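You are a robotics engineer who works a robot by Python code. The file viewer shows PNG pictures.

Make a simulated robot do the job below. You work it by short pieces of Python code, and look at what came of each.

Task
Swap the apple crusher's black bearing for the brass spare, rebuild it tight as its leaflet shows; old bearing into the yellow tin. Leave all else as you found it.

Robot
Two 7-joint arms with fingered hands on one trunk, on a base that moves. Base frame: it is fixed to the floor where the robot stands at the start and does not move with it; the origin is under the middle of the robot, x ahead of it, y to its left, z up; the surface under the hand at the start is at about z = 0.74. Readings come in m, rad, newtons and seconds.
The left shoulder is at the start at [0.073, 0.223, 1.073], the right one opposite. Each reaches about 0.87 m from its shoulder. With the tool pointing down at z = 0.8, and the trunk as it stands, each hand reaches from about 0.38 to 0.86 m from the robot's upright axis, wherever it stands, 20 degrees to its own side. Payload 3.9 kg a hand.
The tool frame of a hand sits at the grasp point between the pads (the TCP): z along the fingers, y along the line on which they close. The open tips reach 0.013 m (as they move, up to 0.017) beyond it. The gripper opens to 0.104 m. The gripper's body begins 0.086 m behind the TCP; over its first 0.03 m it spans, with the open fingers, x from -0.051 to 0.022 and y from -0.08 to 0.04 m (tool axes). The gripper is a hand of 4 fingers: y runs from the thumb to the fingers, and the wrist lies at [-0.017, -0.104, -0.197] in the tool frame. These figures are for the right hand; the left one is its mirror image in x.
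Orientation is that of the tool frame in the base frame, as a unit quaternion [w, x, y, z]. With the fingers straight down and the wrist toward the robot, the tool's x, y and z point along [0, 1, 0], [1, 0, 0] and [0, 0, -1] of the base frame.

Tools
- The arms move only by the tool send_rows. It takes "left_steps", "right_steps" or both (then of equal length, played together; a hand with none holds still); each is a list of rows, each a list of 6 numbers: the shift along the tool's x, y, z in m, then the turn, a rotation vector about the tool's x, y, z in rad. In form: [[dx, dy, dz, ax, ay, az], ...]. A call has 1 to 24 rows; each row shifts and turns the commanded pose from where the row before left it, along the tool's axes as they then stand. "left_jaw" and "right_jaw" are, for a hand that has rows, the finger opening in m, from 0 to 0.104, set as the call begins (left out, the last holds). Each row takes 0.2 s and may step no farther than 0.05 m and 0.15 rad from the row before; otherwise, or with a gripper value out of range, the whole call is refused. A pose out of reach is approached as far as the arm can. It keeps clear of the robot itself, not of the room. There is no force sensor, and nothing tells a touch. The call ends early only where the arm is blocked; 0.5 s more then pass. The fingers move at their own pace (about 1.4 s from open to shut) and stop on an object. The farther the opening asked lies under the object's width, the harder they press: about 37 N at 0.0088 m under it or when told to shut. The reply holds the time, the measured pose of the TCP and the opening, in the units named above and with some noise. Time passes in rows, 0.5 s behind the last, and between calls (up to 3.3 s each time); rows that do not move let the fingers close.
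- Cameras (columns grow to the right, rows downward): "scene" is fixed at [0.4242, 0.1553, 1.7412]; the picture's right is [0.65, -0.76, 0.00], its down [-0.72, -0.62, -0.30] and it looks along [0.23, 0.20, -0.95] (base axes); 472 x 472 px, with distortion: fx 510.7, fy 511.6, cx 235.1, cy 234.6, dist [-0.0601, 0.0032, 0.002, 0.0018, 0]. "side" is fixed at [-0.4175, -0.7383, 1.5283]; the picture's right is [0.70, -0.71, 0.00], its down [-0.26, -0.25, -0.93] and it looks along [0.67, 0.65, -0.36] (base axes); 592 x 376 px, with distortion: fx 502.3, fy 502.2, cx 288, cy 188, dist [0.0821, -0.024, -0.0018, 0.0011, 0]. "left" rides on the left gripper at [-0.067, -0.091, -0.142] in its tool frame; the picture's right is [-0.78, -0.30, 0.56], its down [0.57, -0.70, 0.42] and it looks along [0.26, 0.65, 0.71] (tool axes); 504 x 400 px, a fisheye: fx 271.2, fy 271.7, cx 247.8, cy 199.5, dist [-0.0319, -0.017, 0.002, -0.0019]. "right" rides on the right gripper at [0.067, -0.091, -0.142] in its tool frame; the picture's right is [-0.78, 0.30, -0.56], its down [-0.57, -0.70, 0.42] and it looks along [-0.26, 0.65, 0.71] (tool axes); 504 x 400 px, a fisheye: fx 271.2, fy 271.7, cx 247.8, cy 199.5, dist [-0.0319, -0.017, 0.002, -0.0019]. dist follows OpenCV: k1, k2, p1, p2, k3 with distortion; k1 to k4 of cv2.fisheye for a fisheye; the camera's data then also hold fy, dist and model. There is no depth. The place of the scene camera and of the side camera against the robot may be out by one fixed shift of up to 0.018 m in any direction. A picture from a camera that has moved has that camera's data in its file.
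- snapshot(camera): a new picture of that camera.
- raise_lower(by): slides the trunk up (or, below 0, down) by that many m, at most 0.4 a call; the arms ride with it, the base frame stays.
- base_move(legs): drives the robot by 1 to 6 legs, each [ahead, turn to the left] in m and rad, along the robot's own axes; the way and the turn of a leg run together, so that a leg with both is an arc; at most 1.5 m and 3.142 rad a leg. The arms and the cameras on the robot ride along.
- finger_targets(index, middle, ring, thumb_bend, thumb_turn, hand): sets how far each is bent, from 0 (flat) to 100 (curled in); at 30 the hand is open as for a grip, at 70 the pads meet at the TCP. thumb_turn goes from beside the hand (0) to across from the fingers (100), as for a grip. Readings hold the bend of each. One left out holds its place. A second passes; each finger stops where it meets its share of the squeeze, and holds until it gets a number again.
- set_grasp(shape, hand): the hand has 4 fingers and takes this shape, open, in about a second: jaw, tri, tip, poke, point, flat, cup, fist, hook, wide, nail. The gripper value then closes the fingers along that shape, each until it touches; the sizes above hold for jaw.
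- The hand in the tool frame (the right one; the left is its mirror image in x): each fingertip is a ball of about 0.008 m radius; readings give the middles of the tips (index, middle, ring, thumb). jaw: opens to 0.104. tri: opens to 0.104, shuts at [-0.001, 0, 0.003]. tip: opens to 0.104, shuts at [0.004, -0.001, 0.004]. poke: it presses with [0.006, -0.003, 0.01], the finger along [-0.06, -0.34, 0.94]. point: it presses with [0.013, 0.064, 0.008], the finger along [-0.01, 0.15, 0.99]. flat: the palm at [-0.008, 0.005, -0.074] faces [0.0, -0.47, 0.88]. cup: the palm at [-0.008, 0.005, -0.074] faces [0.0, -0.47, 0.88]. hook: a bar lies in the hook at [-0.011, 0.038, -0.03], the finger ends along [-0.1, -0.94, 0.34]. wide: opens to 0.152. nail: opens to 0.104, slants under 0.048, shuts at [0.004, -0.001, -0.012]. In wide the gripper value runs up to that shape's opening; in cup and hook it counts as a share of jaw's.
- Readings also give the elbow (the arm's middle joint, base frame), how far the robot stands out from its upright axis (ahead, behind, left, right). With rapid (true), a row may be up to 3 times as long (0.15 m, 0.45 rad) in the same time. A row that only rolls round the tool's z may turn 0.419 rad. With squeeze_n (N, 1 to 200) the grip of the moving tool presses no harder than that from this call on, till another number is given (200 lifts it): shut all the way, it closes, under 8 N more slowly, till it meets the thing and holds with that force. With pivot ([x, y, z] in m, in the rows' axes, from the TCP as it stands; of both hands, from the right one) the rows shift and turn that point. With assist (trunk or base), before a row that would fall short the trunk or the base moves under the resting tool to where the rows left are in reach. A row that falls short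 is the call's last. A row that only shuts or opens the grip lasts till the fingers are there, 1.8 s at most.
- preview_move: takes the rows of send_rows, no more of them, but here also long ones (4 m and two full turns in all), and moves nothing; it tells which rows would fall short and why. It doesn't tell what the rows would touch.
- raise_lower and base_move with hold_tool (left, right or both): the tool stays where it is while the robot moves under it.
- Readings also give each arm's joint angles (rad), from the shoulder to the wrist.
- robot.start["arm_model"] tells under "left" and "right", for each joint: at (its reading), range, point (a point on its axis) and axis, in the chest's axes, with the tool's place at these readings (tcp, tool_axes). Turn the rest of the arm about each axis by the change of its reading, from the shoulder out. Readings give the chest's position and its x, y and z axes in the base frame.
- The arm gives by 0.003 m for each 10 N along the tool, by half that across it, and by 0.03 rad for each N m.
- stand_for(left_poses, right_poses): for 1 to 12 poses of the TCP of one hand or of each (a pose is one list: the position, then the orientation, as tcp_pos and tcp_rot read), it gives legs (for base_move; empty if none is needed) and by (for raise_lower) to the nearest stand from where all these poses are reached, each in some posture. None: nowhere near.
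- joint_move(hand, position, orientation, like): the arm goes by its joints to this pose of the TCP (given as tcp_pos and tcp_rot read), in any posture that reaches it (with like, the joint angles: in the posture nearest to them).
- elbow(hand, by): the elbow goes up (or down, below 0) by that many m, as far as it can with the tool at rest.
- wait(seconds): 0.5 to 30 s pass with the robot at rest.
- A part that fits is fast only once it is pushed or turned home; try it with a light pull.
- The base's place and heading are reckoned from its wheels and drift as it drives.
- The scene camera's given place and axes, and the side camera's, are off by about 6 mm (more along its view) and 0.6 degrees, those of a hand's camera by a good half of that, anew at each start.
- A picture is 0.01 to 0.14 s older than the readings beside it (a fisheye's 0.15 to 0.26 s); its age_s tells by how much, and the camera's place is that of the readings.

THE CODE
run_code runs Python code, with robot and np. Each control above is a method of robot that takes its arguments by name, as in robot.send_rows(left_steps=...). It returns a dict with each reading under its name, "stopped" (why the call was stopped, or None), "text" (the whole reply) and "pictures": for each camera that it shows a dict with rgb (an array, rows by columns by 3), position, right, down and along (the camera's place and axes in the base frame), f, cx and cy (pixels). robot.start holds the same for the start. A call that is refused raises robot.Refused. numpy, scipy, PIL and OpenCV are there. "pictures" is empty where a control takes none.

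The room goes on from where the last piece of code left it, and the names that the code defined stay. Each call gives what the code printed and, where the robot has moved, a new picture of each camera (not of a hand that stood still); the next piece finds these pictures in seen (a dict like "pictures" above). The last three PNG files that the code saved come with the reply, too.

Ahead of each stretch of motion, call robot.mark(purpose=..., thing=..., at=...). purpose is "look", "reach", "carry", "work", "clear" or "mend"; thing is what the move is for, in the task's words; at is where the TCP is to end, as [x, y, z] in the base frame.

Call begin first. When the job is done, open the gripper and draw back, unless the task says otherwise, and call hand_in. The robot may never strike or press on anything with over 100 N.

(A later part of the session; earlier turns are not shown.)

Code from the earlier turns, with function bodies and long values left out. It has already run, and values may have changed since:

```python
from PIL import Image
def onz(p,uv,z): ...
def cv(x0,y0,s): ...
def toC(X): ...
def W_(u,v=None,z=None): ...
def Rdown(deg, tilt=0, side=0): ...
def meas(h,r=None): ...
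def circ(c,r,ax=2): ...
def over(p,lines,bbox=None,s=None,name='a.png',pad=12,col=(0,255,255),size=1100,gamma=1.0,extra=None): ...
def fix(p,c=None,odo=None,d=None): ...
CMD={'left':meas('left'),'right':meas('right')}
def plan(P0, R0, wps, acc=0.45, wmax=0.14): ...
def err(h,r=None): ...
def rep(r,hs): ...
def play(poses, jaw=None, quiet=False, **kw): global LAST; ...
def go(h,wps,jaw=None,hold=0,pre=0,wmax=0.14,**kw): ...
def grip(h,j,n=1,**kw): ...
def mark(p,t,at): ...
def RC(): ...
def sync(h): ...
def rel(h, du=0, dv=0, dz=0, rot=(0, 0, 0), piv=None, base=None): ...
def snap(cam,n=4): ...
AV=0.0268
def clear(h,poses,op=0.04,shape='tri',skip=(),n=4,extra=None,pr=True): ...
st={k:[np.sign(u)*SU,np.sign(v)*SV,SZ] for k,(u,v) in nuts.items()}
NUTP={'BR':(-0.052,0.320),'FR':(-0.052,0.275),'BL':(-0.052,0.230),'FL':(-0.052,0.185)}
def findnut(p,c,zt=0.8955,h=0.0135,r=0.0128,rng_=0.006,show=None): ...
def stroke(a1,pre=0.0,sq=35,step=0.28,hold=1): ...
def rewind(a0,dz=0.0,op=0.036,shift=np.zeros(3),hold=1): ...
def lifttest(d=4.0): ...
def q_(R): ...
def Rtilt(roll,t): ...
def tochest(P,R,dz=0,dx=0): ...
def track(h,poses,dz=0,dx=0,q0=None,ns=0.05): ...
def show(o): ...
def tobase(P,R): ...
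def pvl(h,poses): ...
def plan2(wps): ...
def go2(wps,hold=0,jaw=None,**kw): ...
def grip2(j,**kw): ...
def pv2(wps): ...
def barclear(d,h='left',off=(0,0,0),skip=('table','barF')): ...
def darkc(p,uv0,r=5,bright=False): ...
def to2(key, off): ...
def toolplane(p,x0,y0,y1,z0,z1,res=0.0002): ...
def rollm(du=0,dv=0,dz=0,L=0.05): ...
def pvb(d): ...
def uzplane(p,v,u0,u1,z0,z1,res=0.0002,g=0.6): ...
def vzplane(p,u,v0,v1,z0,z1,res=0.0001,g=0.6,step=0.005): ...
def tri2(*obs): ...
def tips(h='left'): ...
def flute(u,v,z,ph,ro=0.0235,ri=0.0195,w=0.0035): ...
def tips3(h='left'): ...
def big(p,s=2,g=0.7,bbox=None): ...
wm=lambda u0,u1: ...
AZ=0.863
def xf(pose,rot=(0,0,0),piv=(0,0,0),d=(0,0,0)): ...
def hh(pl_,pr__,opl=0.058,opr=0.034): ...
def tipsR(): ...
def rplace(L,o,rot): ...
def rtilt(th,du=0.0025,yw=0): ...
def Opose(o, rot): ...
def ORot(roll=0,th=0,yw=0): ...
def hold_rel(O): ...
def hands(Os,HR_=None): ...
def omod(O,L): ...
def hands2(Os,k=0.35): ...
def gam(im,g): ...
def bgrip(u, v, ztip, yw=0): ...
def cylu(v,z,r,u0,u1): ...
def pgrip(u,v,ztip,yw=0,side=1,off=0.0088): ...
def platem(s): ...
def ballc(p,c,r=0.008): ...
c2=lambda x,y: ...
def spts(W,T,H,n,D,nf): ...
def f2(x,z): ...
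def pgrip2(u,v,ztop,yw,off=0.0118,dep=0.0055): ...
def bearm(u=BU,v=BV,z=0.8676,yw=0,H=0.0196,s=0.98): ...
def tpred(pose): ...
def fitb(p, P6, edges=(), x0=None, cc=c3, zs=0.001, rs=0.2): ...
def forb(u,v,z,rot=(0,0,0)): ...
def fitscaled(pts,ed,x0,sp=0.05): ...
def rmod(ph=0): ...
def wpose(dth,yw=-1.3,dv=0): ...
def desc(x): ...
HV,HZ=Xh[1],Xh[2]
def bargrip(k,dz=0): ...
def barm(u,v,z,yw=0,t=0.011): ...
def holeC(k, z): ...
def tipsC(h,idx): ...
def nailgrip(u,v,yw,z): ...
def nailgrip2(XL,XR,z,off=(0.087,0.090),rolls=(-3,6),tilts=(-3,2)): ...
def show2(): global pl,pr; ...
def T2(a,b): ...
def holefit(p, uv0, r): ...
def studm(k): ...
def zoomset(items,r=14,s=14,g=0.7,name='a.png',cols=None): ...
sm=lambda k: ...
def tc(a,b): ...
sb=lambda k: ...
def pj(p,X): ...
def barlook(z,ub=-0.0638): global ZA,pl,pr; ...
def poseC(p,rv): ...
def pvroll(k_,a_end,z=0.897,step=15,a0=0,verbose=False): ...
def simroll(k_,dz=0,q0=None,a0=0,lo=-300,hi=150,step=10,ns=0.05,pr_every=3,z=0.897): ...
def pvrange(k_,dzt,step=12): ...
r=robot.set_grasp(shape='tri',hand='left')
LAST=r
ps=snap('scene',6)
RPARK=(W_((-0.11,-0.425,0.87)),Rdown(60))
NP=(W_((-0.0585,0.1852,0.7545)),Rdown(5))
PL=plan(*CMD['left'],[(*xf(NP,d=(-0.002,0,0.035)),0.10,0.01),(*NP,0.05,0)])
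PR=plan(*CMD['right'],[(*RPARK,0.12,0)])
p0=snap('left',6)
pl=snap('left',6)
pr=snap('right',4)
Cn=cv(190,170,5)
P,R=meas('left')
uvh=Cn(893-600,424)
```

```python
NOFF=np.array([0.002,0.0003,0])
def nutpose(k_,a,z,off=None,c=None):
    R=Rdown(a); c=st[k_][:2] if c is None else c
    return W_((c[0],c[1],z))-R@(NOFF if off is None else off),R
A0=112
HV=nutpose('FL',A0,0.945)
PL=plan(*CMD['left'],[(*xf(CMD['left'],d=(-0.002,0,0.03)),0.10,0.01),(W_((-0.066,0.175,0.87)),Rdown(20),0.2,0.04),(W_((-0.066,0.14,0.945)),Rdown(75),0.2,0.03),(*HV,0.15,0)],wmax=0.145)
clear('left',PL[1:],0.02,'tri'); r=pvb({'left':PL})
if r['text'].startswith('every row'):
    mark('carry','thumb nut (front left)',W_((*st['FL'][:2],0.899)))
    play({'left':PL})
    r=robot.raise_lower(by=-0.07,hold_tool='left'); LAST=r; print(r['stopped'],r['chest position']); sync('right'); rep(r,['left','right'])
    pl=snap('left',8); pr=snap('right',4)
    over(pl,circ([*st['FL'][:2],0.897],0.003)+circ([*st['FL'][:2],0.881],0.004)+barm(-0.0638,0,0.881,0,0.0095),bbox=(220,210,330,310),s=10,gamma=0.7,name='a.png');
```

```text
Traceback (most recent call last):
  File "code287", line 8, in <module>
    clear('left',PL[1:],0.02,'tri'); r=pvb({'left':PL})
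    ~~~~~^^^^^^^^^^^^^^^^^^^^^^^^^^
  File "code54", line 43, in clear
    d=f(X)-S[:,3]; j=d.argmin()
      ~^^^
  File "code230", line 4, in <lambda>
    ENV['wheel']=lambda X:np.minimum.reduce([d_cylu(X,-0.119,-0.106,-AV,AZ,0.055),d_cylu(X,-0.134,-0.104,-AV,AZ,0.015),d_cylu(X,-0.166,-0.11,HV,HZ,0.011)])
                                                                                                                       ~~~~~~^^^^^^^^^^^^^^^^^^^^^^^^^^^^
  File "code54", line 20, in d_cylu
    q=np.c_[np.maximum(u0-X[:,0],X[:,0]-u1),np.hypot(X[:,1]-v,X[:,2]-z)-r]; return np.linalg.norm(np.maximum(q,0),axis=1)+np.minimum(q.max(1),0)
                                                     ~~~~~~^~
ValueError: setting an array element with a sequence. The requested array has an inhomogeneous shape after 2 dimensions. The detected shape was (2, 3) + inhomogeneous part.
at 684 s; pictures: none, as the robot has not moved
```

```python
HOV=HV; HV=-0.057; print(HZ,AV,AZ)
clear('left',PL[1:],0.02,'tri'); r=pvb({'left':PL})
if r['text'].startswith('every row'):
    mark('carry','thumb nut (front left)',W_((*st['FL'][:2],0.899)))
    play({'left':PL})
    r=robot.raise_lower(by=-0.07,hold_tool='left'); LAST=r; print(r['stopped'],r['chest position']); sync('right'); rep(r,['left','right'])
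    pl=snap('left',8); pr=snap('right',4)
    over(pl,circ([*st['FL'][:2],0.897],0.003)+circ([*st['FL'][:2],0.881],0.004)+barm(-0.0638,0,0.881,0,0.0095),bbox=(220,210,330,310),s=10,gamma=0.7,name='a.png');
```

```text
0.8292856158845782 0.0268 0.863
clear: table 30mm(row 0, z4) | leaf 39mm(row 0, z4) | frame 52mm(row 5, z3) | red 53mm(row 14, z3)
16 rows: every row is in reach
left 
left t=688.3 C=[-59.7  85.  944.8] roll=111.8 err mm=[ 2.1 -1.2 -0.2] deg=[-0.1 -0.2 -0.2] open=0.0170 q=[ 2.16  0.69 -2.33  1.98  1.98 -1.3   3.01] 
None [0.1385, 0.076, 1.1415]
left t=690.0 C=[-60.   84.7 946.2] roll=111.8 err mm=[ 1.8 -1.5  1.2] deg=[-0.1 -0.2 -0.2] open=0.0176 q=[ 2.3   0.78 -2.3   2.01  2.06 -1.41  2.93] 
right t=690.0 C=[-108.3 -425.3  800.7] roll=60.2 err mm=[0. 0. 0.] deg=[0. 0. 0.] open=0.0342 q=[ 1.24  2.01 -1.97  2.47  1.56 -0.26 -0.41] 
a.png left cv(220,210,10)
at 690 s; pictures: scene, right, left, side, a.png
```

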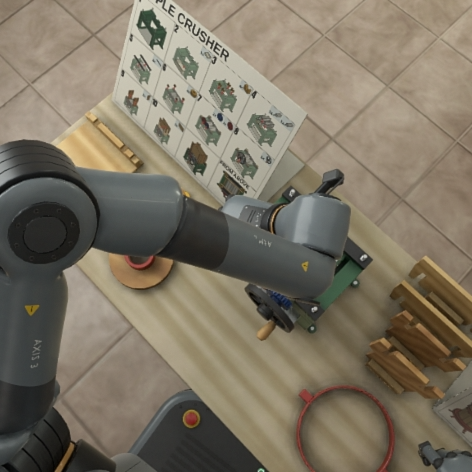

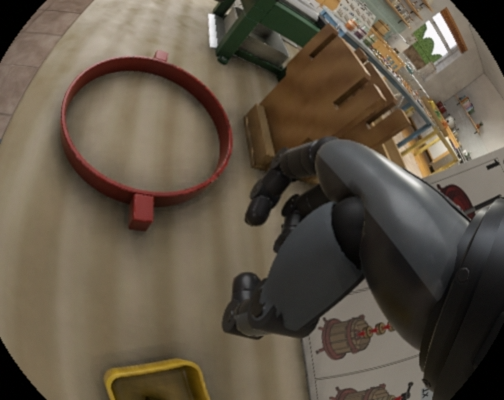

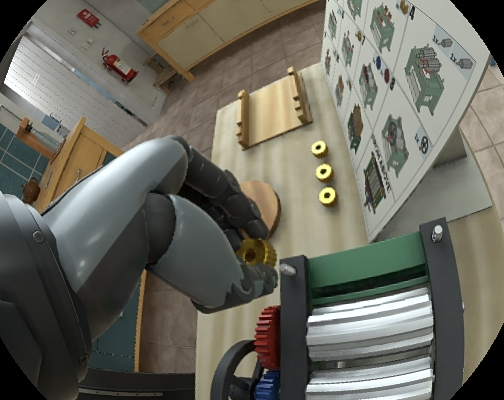

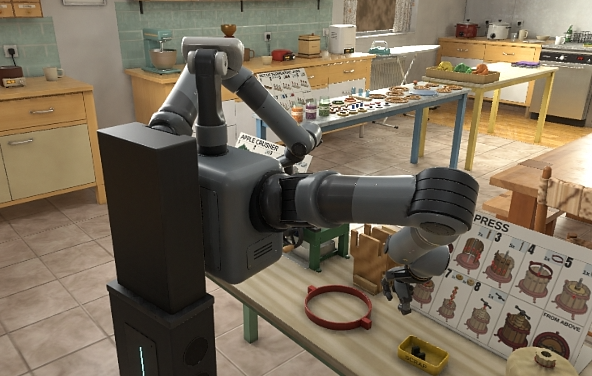

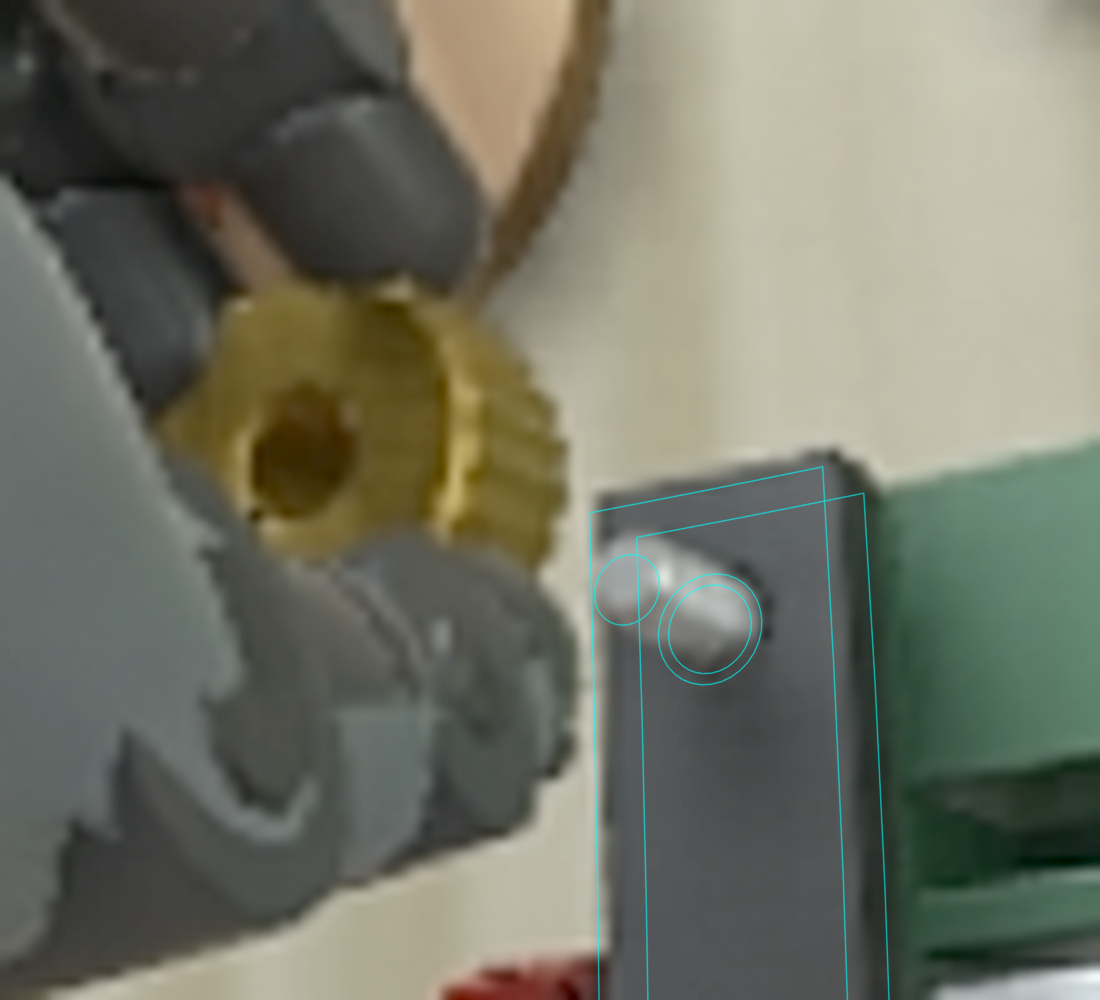

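```python
Cn=cv(220,210,10); P,R=meas('left'); q=fix(pl)
S=toC(onz(q,Cn(627,578),0.897)); print('stud',S)
ims=[]
for dz in (0.002,0.0,-0.002):
    N_=toC(onz(q,Cn(302,452),P[2]+dz)); print(dz,'nut',N_,'tool',(R.T@(W_(N_)-P)*1000).round(1),'stud-nut',((S-N_)*1000).round(1))
    ims.append(over(pl,circ(N_,0.0128)+circ(N_-[0,0,0.0135],0.0128)+circ(N_,0.0045),bbox=(228,230,284,280),s=8,gamma=0.6,name=None))
Image.fromarray(np.hstack(ims)).save('a.png'); print(LAST['left_fingertips'])
```

```text
stud [-0.0637  0.0867  0.897 ]
0.002 nut [-0.0619  0.0831  0.9482] tool [ 2.4 -0.8 -2. ] stud-nut [ -1.8   3.6 -51.2]
0.0 nut [-0.0632  0.0839  0.9462] tool [ 3.3  0.5 -0. ] stud-nut [ -0.5   2.8 -49.2]
-0.002 nut [-0.0646  0.0847  0.9442] tool [4.3 1.7 2. ] stud-nut [  0.9   2.  -47.2]
[[-0.0075, 0.0138, 0.0042], [0.011, 0.0151, 0.0029], [0.0306, -0.0037, -0.0644], [-0.0004, -0.0192, 0.0028]]
at 690 s; pictures: a.png
```

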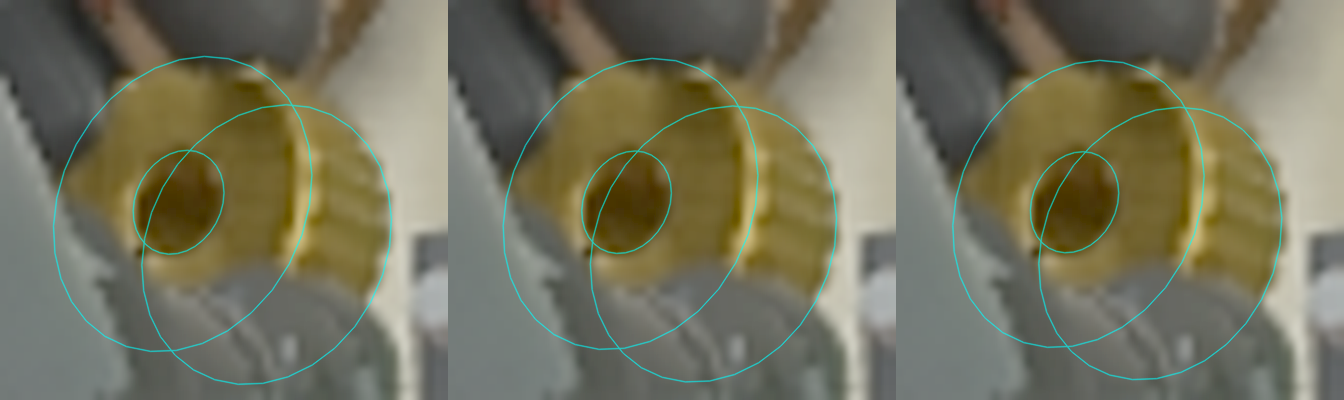

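```python
T1=rel('left',-1.8,3.5,0); T1=(np.r_[T1[0][:2],0.9045],T1[1])
go('left',[(*xf(T1,d=(0,0,0.009)),0.06,0.002),(*T1,0.015,0)],hold=1)
def nutlook(k_,name='a.png'):
    global pl
    pl=snap('left',6)
    a=over(pl,barm(st[k_][0],0,0.881,0,0.0095)+circ([*st[k_][:2],0.897],0.003),bbox=(215,205,325,315),s=6,gamma=0.6,name=None)
    Image.fromarray(np.hstack([big(pl,6,0.6,(215,205,325,315)),a])).save(name)
    print(LAST['left_fingertips'])
nutlook('FL')
```

```text
left t=691.5 C=[-62.   87.9 904.8] roll=111.8 err mm=[ 1.7 -1.7  0.3] deg=[-0.1 -0.1 -0.2] open=0.0177 q=[ 2.22  0.74 -2.32  2.    2.   -1.34  2.98] 
[[-0.0075, 0.0138, 0.0042], [0.011, 0.0151, 0.0029], [0.0306, -0.0037, -0.0644], [-0.0004, -0.0192, 0.0028]]
at 692 s; pictures: scene, left, side, a.png
```

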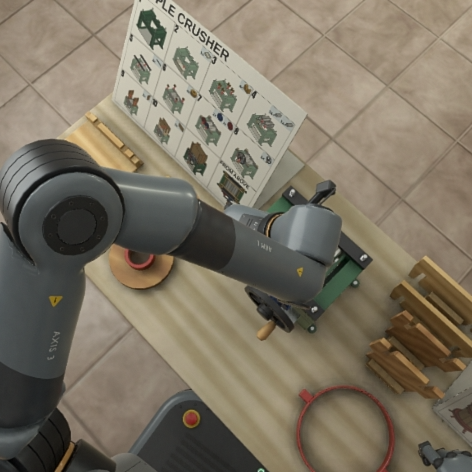

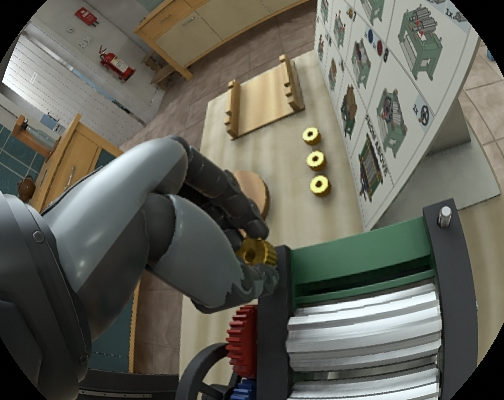

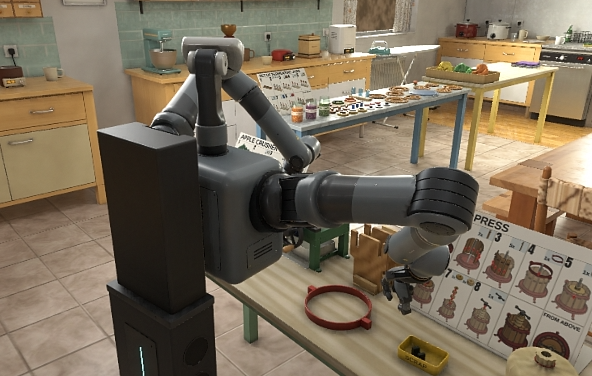

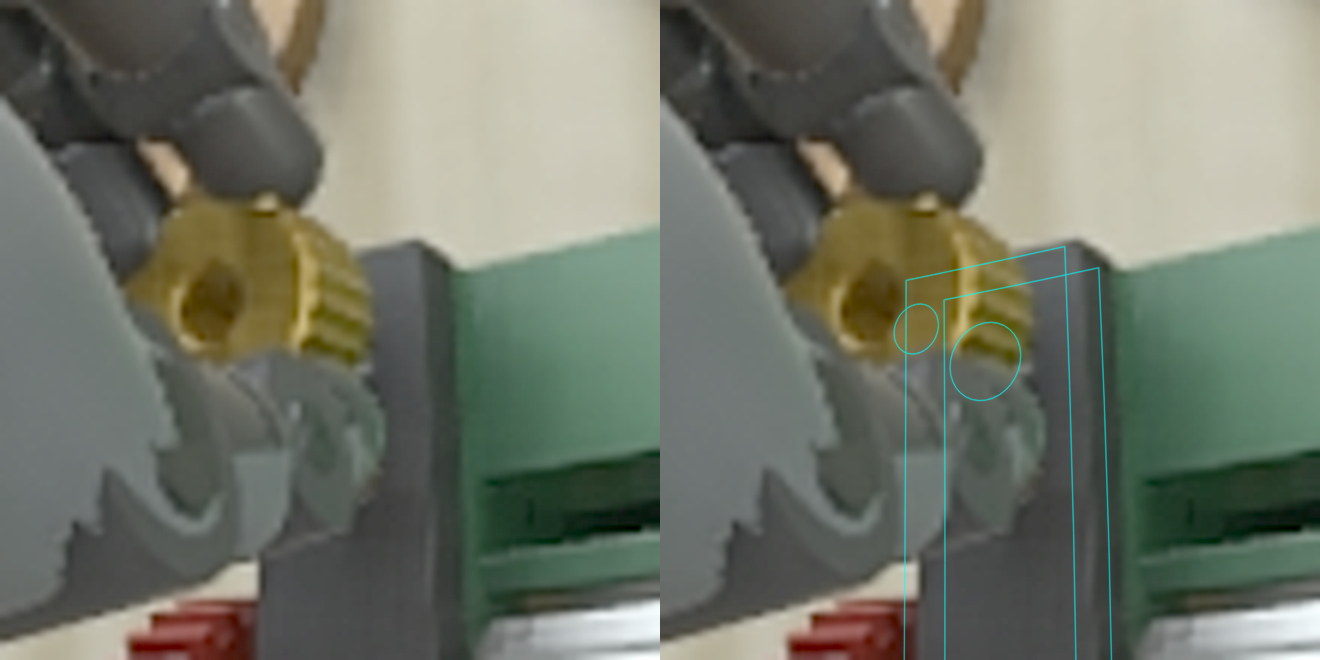

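```python
go('left',[(*rel('left',0,0,-8.5),0.015,0)],hold=1)
nutlook('FL')
def strokeposes(c,a0,a1,z0,z1,off0,off1=None,step=0.30):
    a=np.radians(a1-a0); n=max(2,int(np.ceil(abs(a)/step+1))); w=np.ones(n); w[0]=w[-1]=0.5; f=np.cumsum(w)/w.sum()
    return [nutpose(None,a0+(a1-a0)*x,z0+(z1-z0)*x,off0,c) for x in f]
NOFF=np.array([0.002,-0.0007,0])
cN=toC(CMD['left'][0]+CMD['left'][1]@NOFF); print(cN)
sp=strokeposes(cN[:2],112,-200,cN[2],cN[2]-0.001,NOFF); pvb({'left':sp}); show(track('left',sp,ns=0)); clear('left',sp,0.036,'tri',skip=('frame',))
```

```text
left t=692.6 C=[-60.8  88.2 898.5] roll=111.8 err mm=[ 2.8 -1.5  2.5] deg=[ 0.1 -0.3 -0.2] open=0.0175 q=[ 2.2   0.73 -2.33  2.    1.99 -1.33  2.99] 
[[-0.0075, 0.0138, 0.0042], [0.011, 0.0151, 0.0029], [0.0306, -0.0037, -0.0644], [-0.0004, -0.0192, 0.0028]]
[-0.0652  0.0883  0.896 ]
20 rows: every row is in reach
left 
     [ 2.22  0.74 -2.35  2.07  1.9  -1.28  2.93] e=0.0000 margin 0.07 j7
     [ 2.27  0.78 -2.41  2.19  1.68 -1.19  2.82] e=0.0001 margin 0.16 j3
     [ 2.32  0.83 -2.5   2.3   1.43 -1.08  2.72] e=0.0001 margin 0.07 j3
     [ 2.28  0.98 -2.53  2.38  1.12 -1.06  2.57] e=0.0000 margin 0.03 j3
     [ 2.2   1.17 -2.53  2.43  0.83 -1.03  2.34] e=0.0000 margin 0.04 j3
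     [ 2.13  1.34 -2.53  2.45  0.63 -0.91  2.06] e=0.0000 margin 0.03 j3
     [ 2.08  1.47 -2.53  2.43  0.53 -0.72  1.76] e=0.0000 margin 0.03 j3
     [ 2.07  1.55 -2.53  2.39  0.58 -0.51  1.4 ] e=0.0000 margin 0.03 j3
     [ 2.09  1.56 -2.53  2.36  0.89 -0.33  0.88] e=0.0001 margin 0.04 j3
     [ 2.19  1.48 -2.51  2.29  1.76 -0.26 -0.06] e=0.0000 margin 0.05 j3
     [ 1.93  1.51 -2.14  2.15  2.23 -0.52 -0.74] e=0.0000 margin 0.36 j4
     [ 1.79  1.46 -1.96  2.01  2.43 -0.75 -1.13] e=0.0000 margin 0.43 j5
     [ 1.72  1.38 -1.86  1.88  2.51 -0.96 -1.4 ] e=0.0000 margin 0.36 j5
     [ 1.68  1.29 -1.81  1.78  2.52 -1.16 -1.63] e=0.0002 margin 0.34 j5
     [ 1.66  1.19 -1.77  1.69  2.5  -1.33 -1.83] e=0.0001 margin 0.36 j5
     [ 1.65  1.11 -1.75  1.64  2.45 -1.48 -2.02] e=0.0001 margin 0.42 j5
     [ 1.65  1.04 -1.74  1.62  2.37 -1.6  -2.2 ] e=0.0001 margin 0.41 j6
     [ 1.66  0.99 -1.73  1.64  2.28 -1.69 -2.39] e=0.0001 margin 0.32 j6
     [ 1.67  0.96 -1.74  1.69  2.16 -1.74 -2.57] e=0.0001 margin 0.26 j6
     [ 1.68  0.95 -1.75  1.72  2.1  -1.76 -2.66] e=0.0000 margin 0.24 j6
clear: red 4mm(row 12, z4) | rollL 11mm(row 9, z4) | wheel 39mm(row 13, z-12) | rollR 57mm(row 10, z-4)
at 693 s; pictures: scene, left, side, a.png
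```

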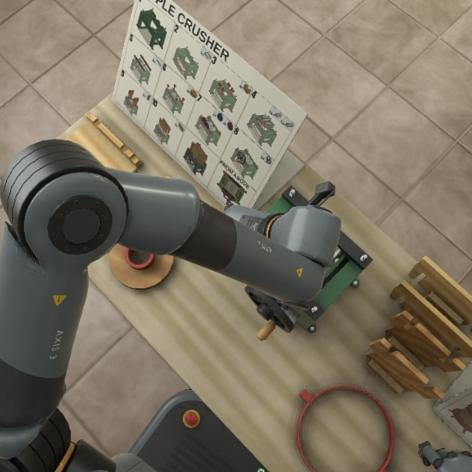

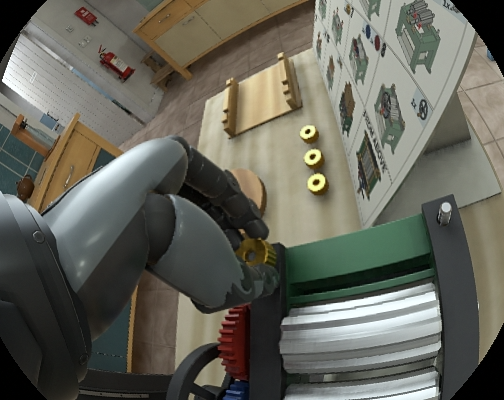

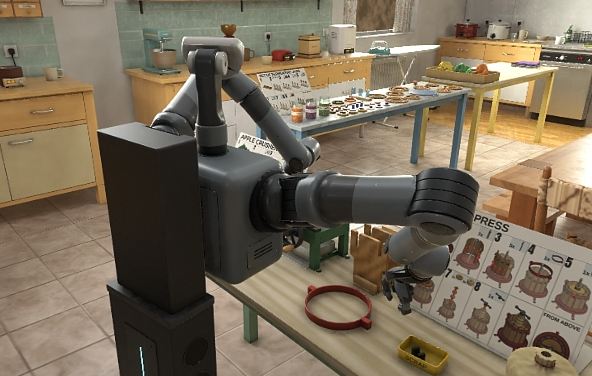

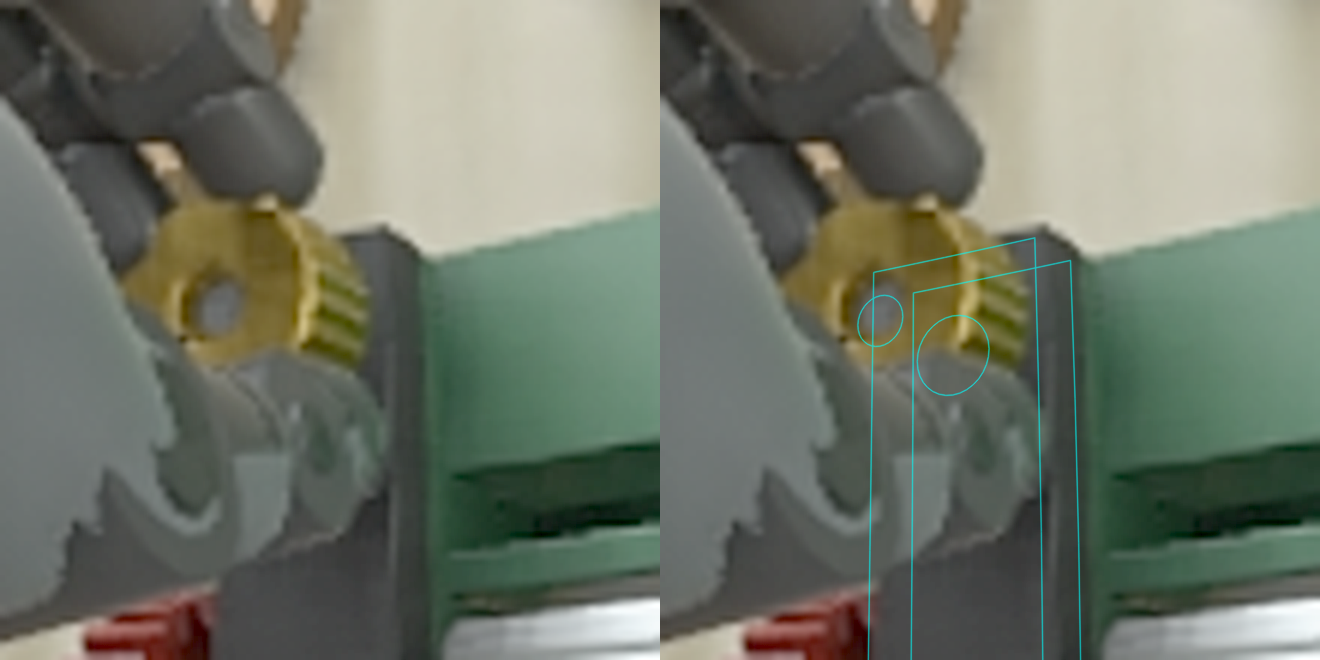

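```python
def angseq(a0,a1,fast=0.34,slow=0.2,zone=(-70,5)):
    s=np.sign(a1-a0); g=np.linspace(a0,a1,400); 
    c=(zone[0]+zone[1])/2; hw=(zone[1]-zone[0])/2
    v=np.degrees(slow+(fast-slow)*np.clip((np.abs(g-c)-hw*0.7)/(hw*0.6),0,1))
    ramp=np.sqrt(2*14*np.minimum(np.abs(g-a0),np.abs(g-a1)))+3; v=np.minimum(v,ramp)
    t=np.r_[0,np.cumsum(np.abs(np.diff(g))/(0.5*(v[1:]+v[:-1])))]; n=int(np.ceil(t[-1]))
    return np.interp(np.linspace(0,t[-1],n+1)[1:],t,g)
NS={'c':np.array([-0.065,0.0878]),'a':112,'z':0.896,'tot':0}
def turnposes(a1,z1,**kw):
    A_=angseq(NS['a'],a1,**kw); f=(A_-NS['a'])/(a1-NS['a']); 
    c0=toC(CMD['left'][0]+CMD['left'][1]@NOFF)
    return [nutpose(None,a,c0[2]+(z1-c0[2])*x,NOFF,c0[:2]+(NS['c']-c0[:2])*min(1,3*x)) for a,x in zip(A_,f)]
def turn(a1,z1,hold=1,**kw):
    ps=turnposes(a1,z1,**kw); play({'left':ps+ps[-1:]*hold}); NS['tot']+=NS['a']-a1; NS['a']=a1; NS['z']=z1; print('   total turned',NS['tot'])
mark('work','thumb nut (front left)',W_((*st['FL'][:2],0.895)))
print(len(turnposes(-200,0.8955)))
turn(-200,0.8955)
nutlook('FL')
```

```text
20
left t=697.1 C=[-62.5  91.3 897.3] roll=160.1 err mm=[2.4 1.4 1.8] deg=[-0.  -0.2  0.1] open=0.0164 q=[ 1.65  0.96 -1.7   1.72  2.08 -1.79 -2.65] 
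   total turned 312
[[-0.0076, 0.014, 0.0037], [0.0108, 0.0145, 0.0044], [0.0306, -0.0037, -0.0644], [-0.0006, -0.0177, 0.0032]]
at 697 s; pictures: scene, left, side, a.png
```

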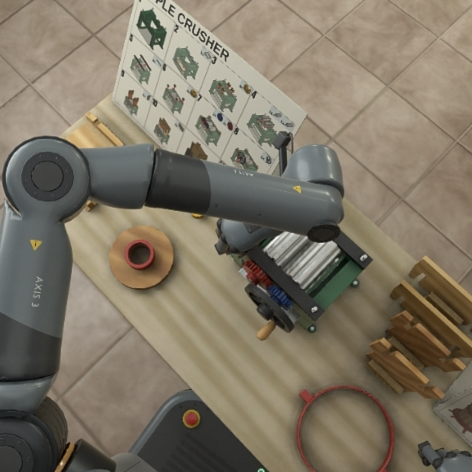

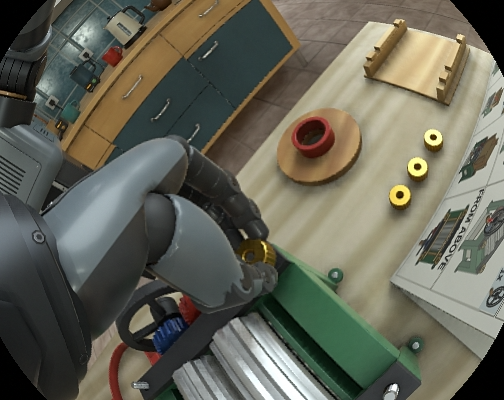

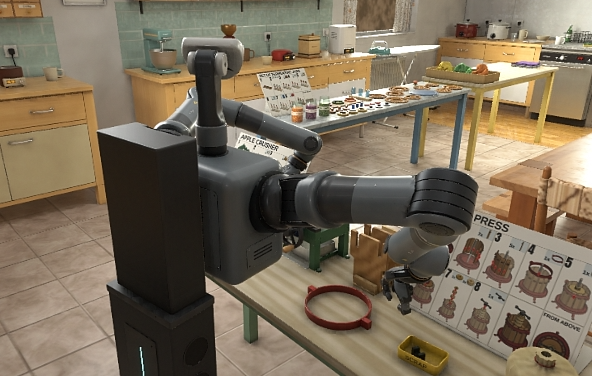

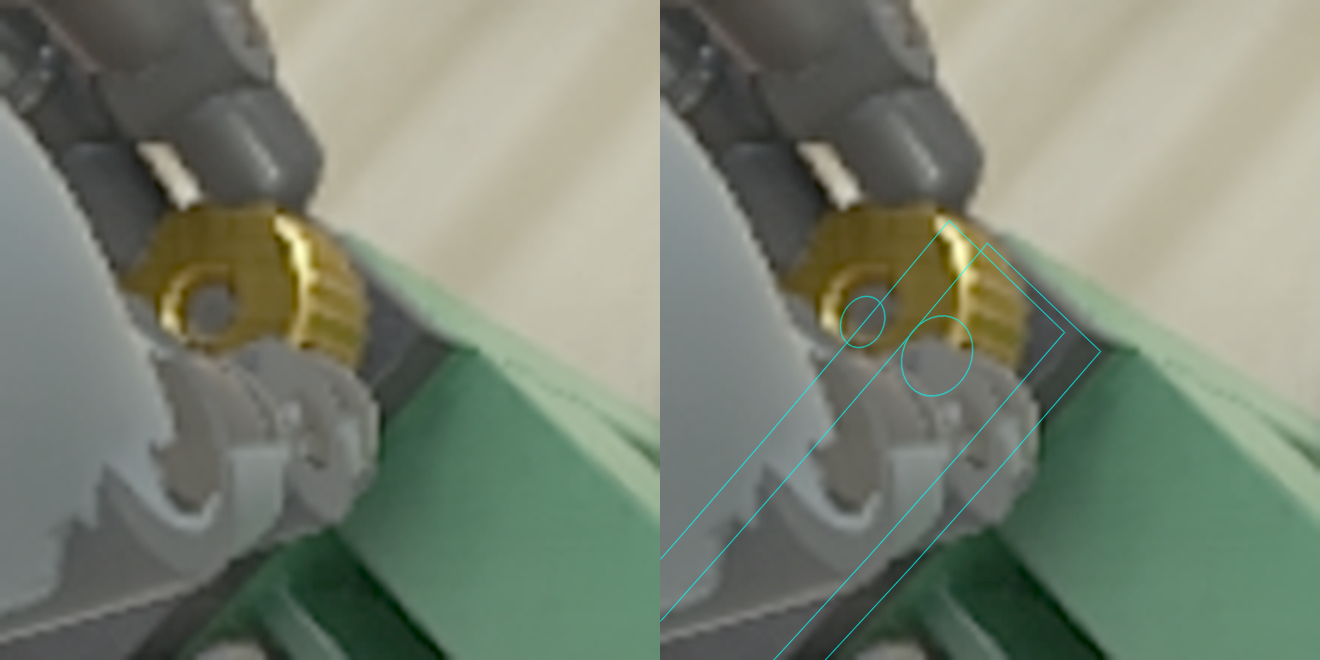

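```python
def back(a0,z,op=0.036):
    P,R=CMD['left']; pre=[(P,R)]*1
    ps=turnposes(a0,z,fast=0.40,slow=0.25); play({'left':pre+ps},{'left':op},quiet=True); NS['a']=a0; NS['z']=z
def fwd(a1,z1,sq=25,hold=0,**kw):
    ps=[CMD['left']]*3+turnposes(a1,z1,**kw); play({'left':ps+ps[-1:]*hold},{'left':0.0},squeeze_n=sq); NS['tot']+=NS['a']-a1; NS['a']=a1; NS['z']=z1; print('   total turned',NS['tot'])
NS['c']=np.array([-0.0652,0.087])
back(105,0.8972); rep(LAST,['left']); fwd(-205,0.896)
back(105,0.8962); fwd(-205,0.895,hold=1)
nutlook('FL')
```

```text
left t=702.1 C=[-62.2  87.5 896.9] roll=104.9 err mm=[ 1.2 -0.7 -0.3] deg=[ 0.   0.  -0.1] open=0.0363 q=[ 1.72  1.02 -1.81  2.09  1.59 -1.74  3.01] 
left t=707.9 C=[-61.7  86.9 897.4] roll=154.6 err mm=[ 3.3 -2.2  1.4] deg=[-0.2  0.  -0.4] open=0.0164 q=[ 1.63  0.95 -1.68  1.75  2.03 -1.81 -2.7 ] 
   total turned 622
left t=718.7 C=[-60.8  89.1 896.7] roll=154.6 err mm=[4.2 0.  1.7] deg=[-0.1  0.1 -0.4] open=0.0166 q=[ 1.63  0.95 -1.68  1.74  2.03 -1.82 -2.7 ] 
   total turned 932
[[-0.0079, 0.0154, 0.003], [0.0112, 0.0153, 0.0035], [0.0301, -0.0035, -0.0646], [0.0005, -0.017, 0.0019]]
at 719 s; pictures: scene, left, side, a.png
```

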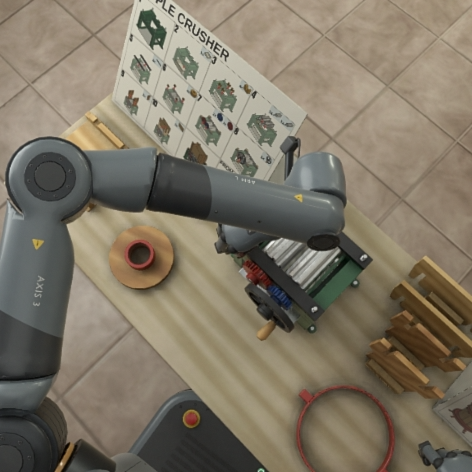

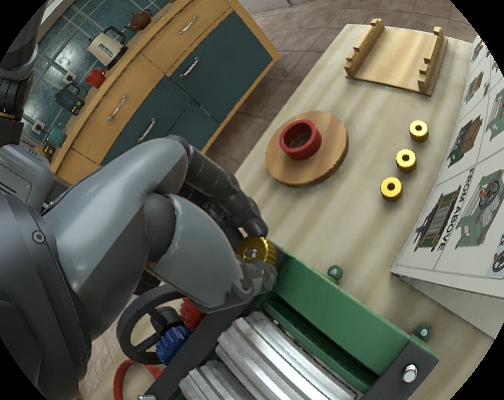

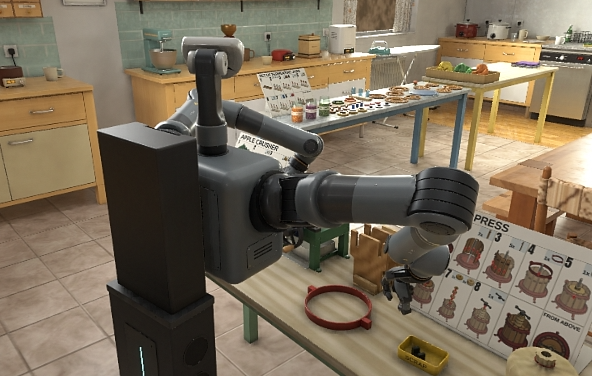

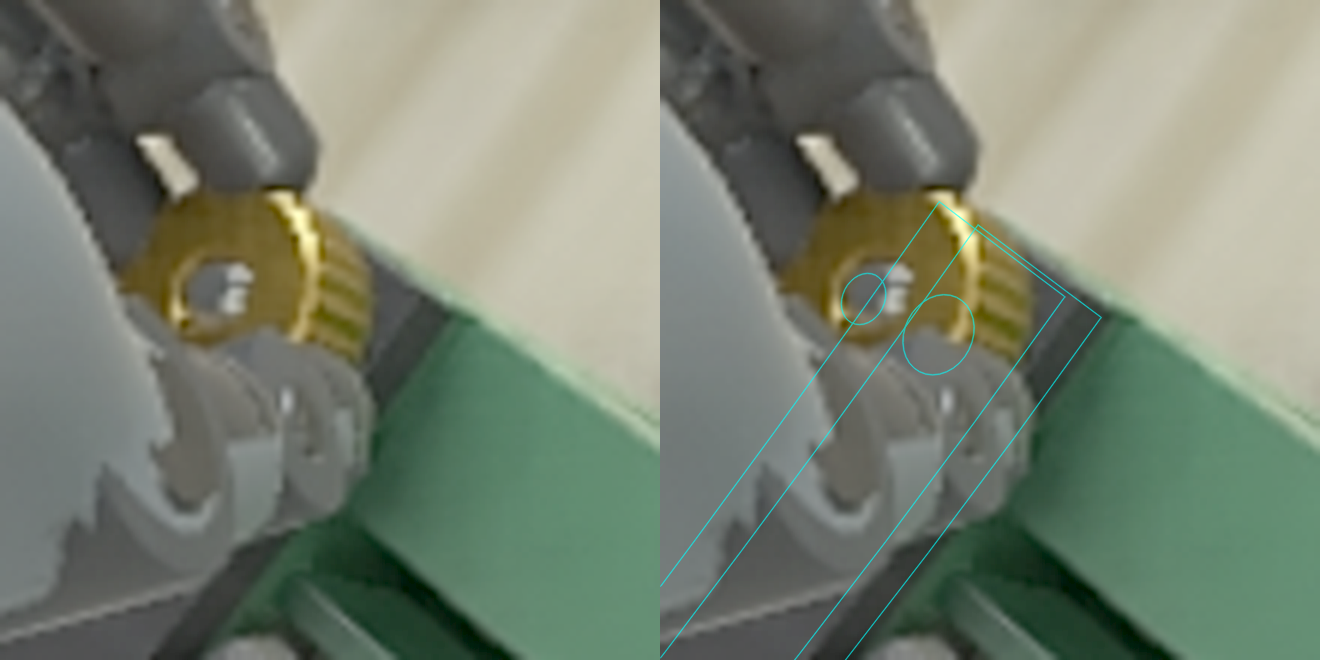

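```python
NS['c']=np.array([-0.0645,0.087])
back(105,0.8955); fwd(-205,0.8945)
back(105,0.8948); fwd(-80,0.894,sq=200,hold=1)
nutlook('FL')
```

```text
left t=729.4 C=[-59.7  89.5 894.4] roll=154.5 err mm=[ 4.6  0.4 -0.1] deg=[-0.2 -0.4 -0.5] open=0.0181 q=[ 1.64  0.95 -1.69  1.75  2.02 -1.8  -2.71] 
   total turned 1242
left t=738.7 C=[-66.5  85.4 894.4] roll=-80.5 err mm=[-0.1 -0.5  0.4] deg=[-0.2 -0.4 -0.5] open=0.0110 q=[ 1.64  1.46 -1.79  2.    2.37 -0.82 -1.14] 
   total turned 1427
[[-0.0085, 0.0122, 0.0039], [0.0108, 0.0151, 0.0042], [0.0306, -0.005, -0.0644], [-0.0017, -0.0169, 0.003]]
at 739 s; pictures: scene, left, side, a.png
```

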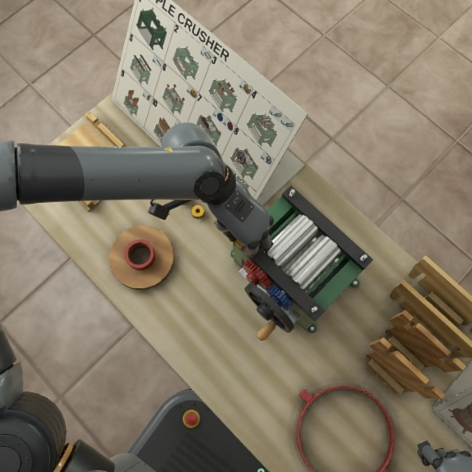

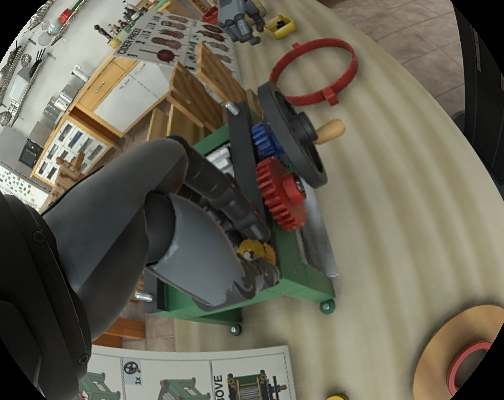

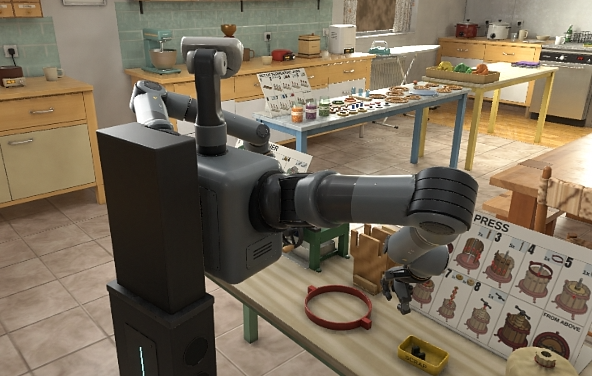

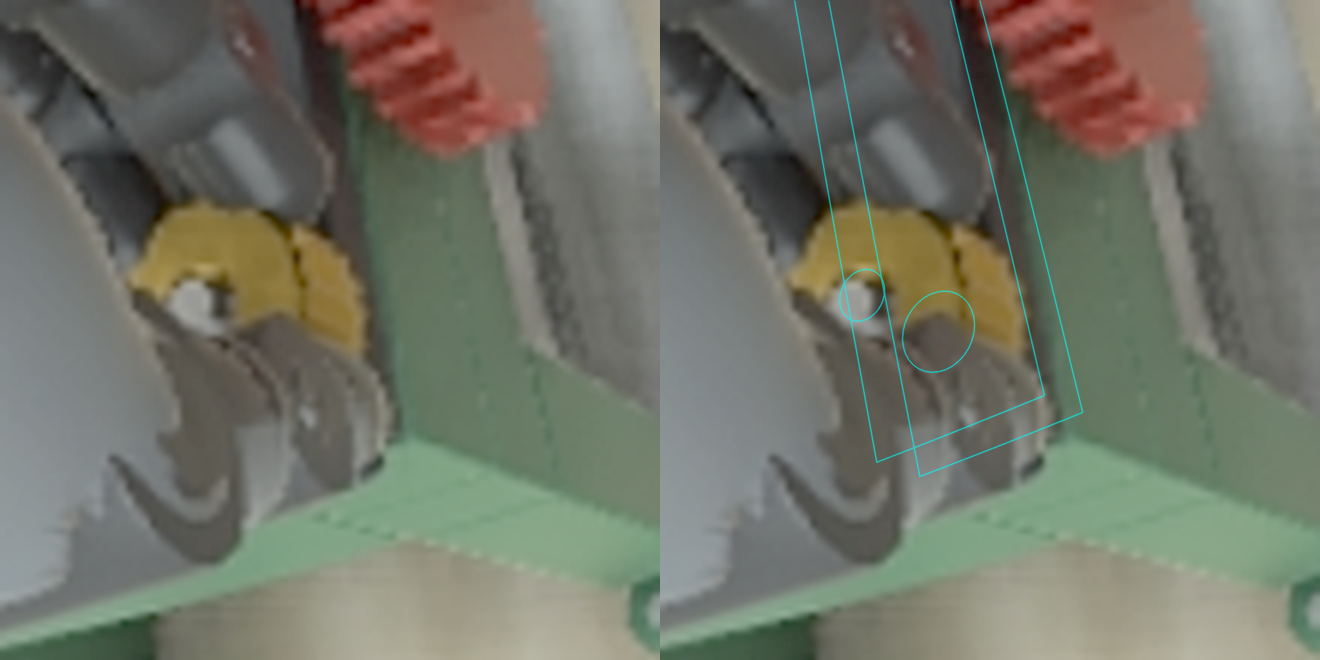

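```python
for i in range(3):
    turn(NS['a']-40,0.8938,hold=0,fast=0.22); e=err('left')[1][2]; print('   twist %.2f'%e,LAST['left_fingertips'])
    if e>0.35: break
nutlook('FL')
```

```text
left t=739.8 C=[-67.5  87.4 893.3] roll=-120.2 err mm=[-1.  -0.  -0.5] deg=[-0.4 -0.1 -0.2] open=0.0109 q=[ 1.59  1.24 -1.69  1.73  2.47 -1.3  -1.73] 
   total turned 1467
   twist -0.21 [[-0.0085, 0.0122, 0.0039], [0.0108, 0.0151, 0.0042], [0.0306, -0.005, -0.0644], [-0.0017, -0.0169, 0.003]]
left t=740.9 C=[-65.4  90.3 894.1] roll=-160.0 err mm=[0.5 1.7 0.3] deg=[-0.1  0.1 -0. ] open=0.0104 q=[ 1.57  1.05 -1.63  1.62  2.31 -1.65 -2.18] 
   total turned 1507
   twist -0.02 [[-0.0077, 0.0131, 0.0034], [0.0108, 0.0151, 0.0042], [0.0306, -0.005, -0.0644], [-0.0017, -0.0169, 0.003]]
left t=742.1 C=[-63.3  90.6 893.3] roll=160.1 err mm=[ 1.2  1.5 -0.5] deg=[-0.2  0.1  0.1] open=0.0103 q=[ 1.61  0.96 -1.66  1.72  2.06 -1.81 -2.64] 
   total turned 1547
   twist 0.05 [[-0.0081, 0.0138, 0.0057], [0.0108, 0.0151, 0.0042], [0.0306, -0.005, -0.0644], [-0.0043, -0.0159, 0.0029]]
[[-0.0081, 0.0138, 0.0057], [0.0108, 0.0151, 0.0042], [0.0306, -0.005, -0.0644], [-0.0043, -0.0159, 0.0029]]
at 742 s; pictures: scene, left, side, a.png
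```

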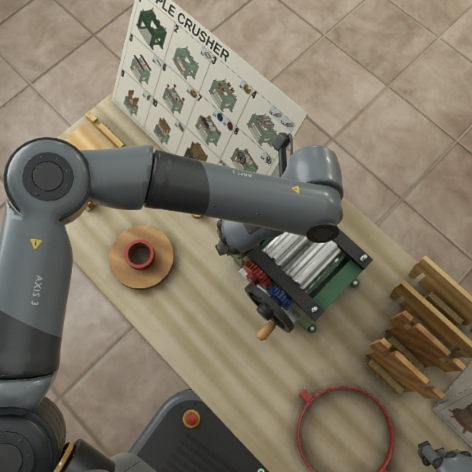

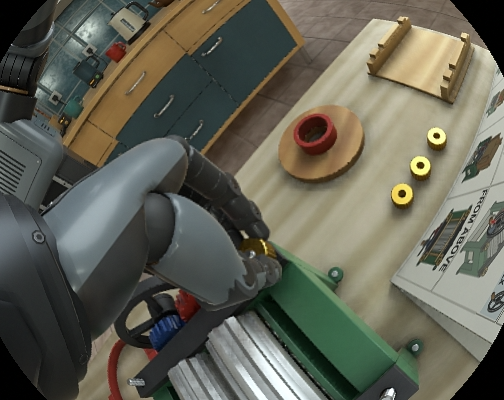

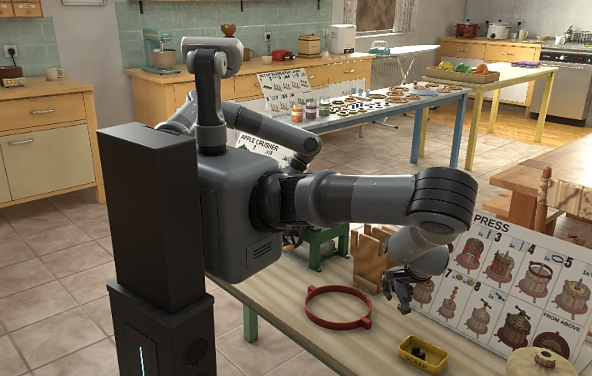

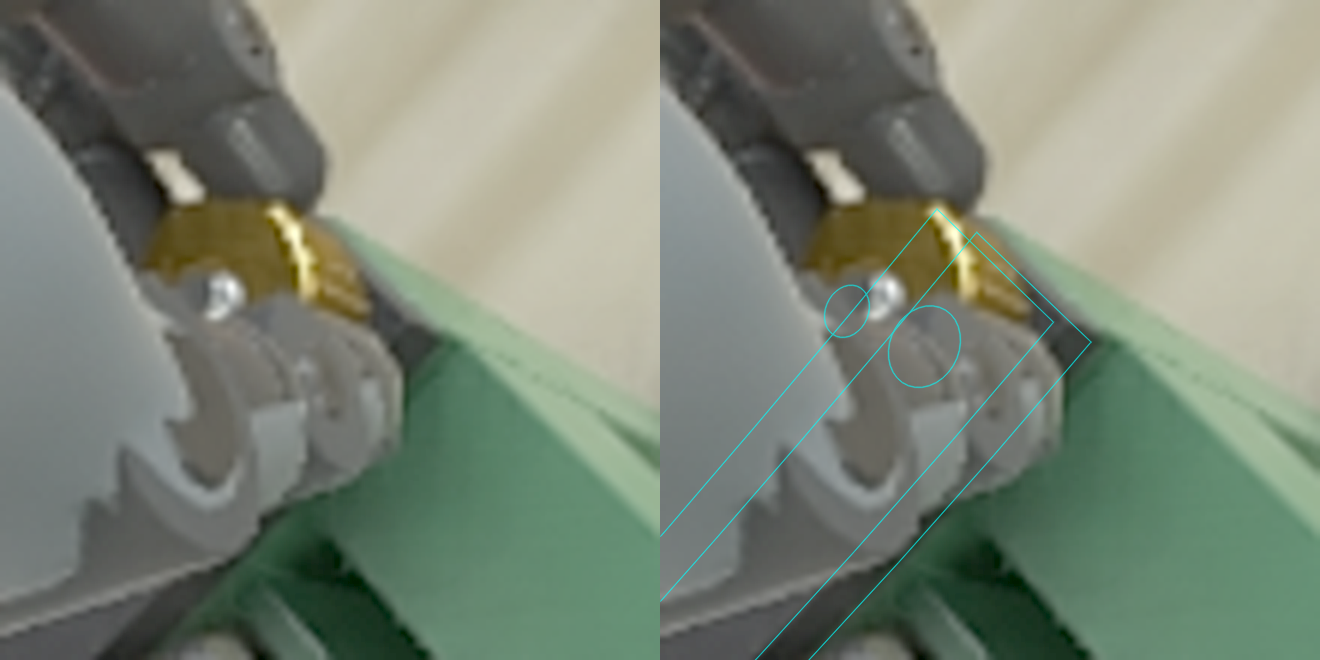

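```python
e0=err('left')[1][2]
grip('left',0.036); print('twist released %.2f'%(e0-err('left')[1][2]))
pa=snap('left',8)
back(-130,0.8942); eo=err('left')[1][2]; print('free twist',eo)
grip('left',0.0,squeeze_n=200); ims=[big(snap('left',6),8,0.6,(232,228,284,280))]; print(LAST['left_fingertips'])
for da in (14,20,36):
    turn(NS['a']-da,0.894,hold=0,fast=0.15); print('   twist %.2f'%err('left')[1][2],LAST['left_fingertips']); ims.append(big(snap('left',6),8,0.6,(232,228,284,280)))
e0=err('left')[1][2]; grip('left',0.036); print('twist released %.2f'%(e0-err('left')[1][2]))
pb=snap('left',8)
Image.fromarray(np.vstack([np.hstack(ims[:2]),np.hstack(ims[2:])])).save('a.png')
Image.fromarray(np.hstack([big(p,11,0.6,(230,226,286,282)) for p in (pa,pb)])).save('b.png')
```

```text
left t=743.6 C=[-61.8  86.1 892.5] roll=159.5 err mm=[ 2.7 -3.  -1.3] deg=[-0.  -0.2 -0.5] open=0.0374 q=[ 1.61  0.95 -1.66  1.72  2.05 -1.81 -2.64] 
twist released 0.51
free twist -0.3208642741064062
left t=746.6 C=[-63.8  85.8 893.3] roll=-130.6 err mm=[ 2.7 -2.  -0.9] deg=[-0.2 -0.2 -0.6] open=0.0207 q=[ 1.58  1.18 -1.65  1.68  2.44 -1.41 -1.84] 
[[-0.0073, 0.0161, 0.0032], [0.0111, 0.0129, 0.0039], [0.0303, -0.0074, -0.0547], [-0.0002, -0.0201, 0.0014]]
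left t=747.5 C=[-61.6  84.  892.7] roll=-144.1 err mm=[ 4.6 -4.2 -1.3] deg=[-0.3 -0.1 -0.1] open=0.0155 q=[ 1.59  1.11 -1.65  1.63  2.4  -1.52 -2.  ] 
   total turned 1561
   twist -0.11 [[-0.0082, 0.0158, 0.0046], [0.0106, 0.0122, 0.0032], [0.0301, -0.0062, -0.0627], [-0.0033, -0.0171, 0.0018]]
left t=748.6 C=[-62.2  83.8 892.4] roll=-163.7 err mm=[ 3.5 -4.9 -1.6] deg=[-0.4 -0.3  0.3] open=0.0153 q=[ 1.58  1.03 -1.64  1.62  2.3  -1.66 -2.22] 
   total turned 1581
   twist 0.31 [[-0.0082, 0.0171, 0.0041], [0.0112, 0.0113, 0.0024], [0.0296, -0.0052, -0.065], [-0.0054, -0.0178, 0.0023]]
left t=750.1 C=[-74.   81.3 896. ] roll=159.6 err mm=[-9.5 -7.8  2. ] deg=[-0.2  0.8 -0.4] open=0.0000 q=[ 1.6   0.95 -1.65  1.73  2.07 -1.82 -2.62] 
   total turned 1617
   twist -0.36 [[-0.0082, 0.0084, 0.004], [0.0114, 0.0066, 0.0022], [0.0296, -0.0052, -0.065], [0.0071, 0.002, -0.0035]]
left t=751.9 C=[-62.1  87.7 893.5] roll=159.5 err mm=[ 2.3 -1.4 -0.5] deg=[ 0.   0.  -0.5] open=0.0365 q=[ 1.6   0.95 -1.65  1.72  2.05 -1.81 -2.64] 
twist released 0.10
at 752 s; pictures: scene, left, side, a.png, b.png
```

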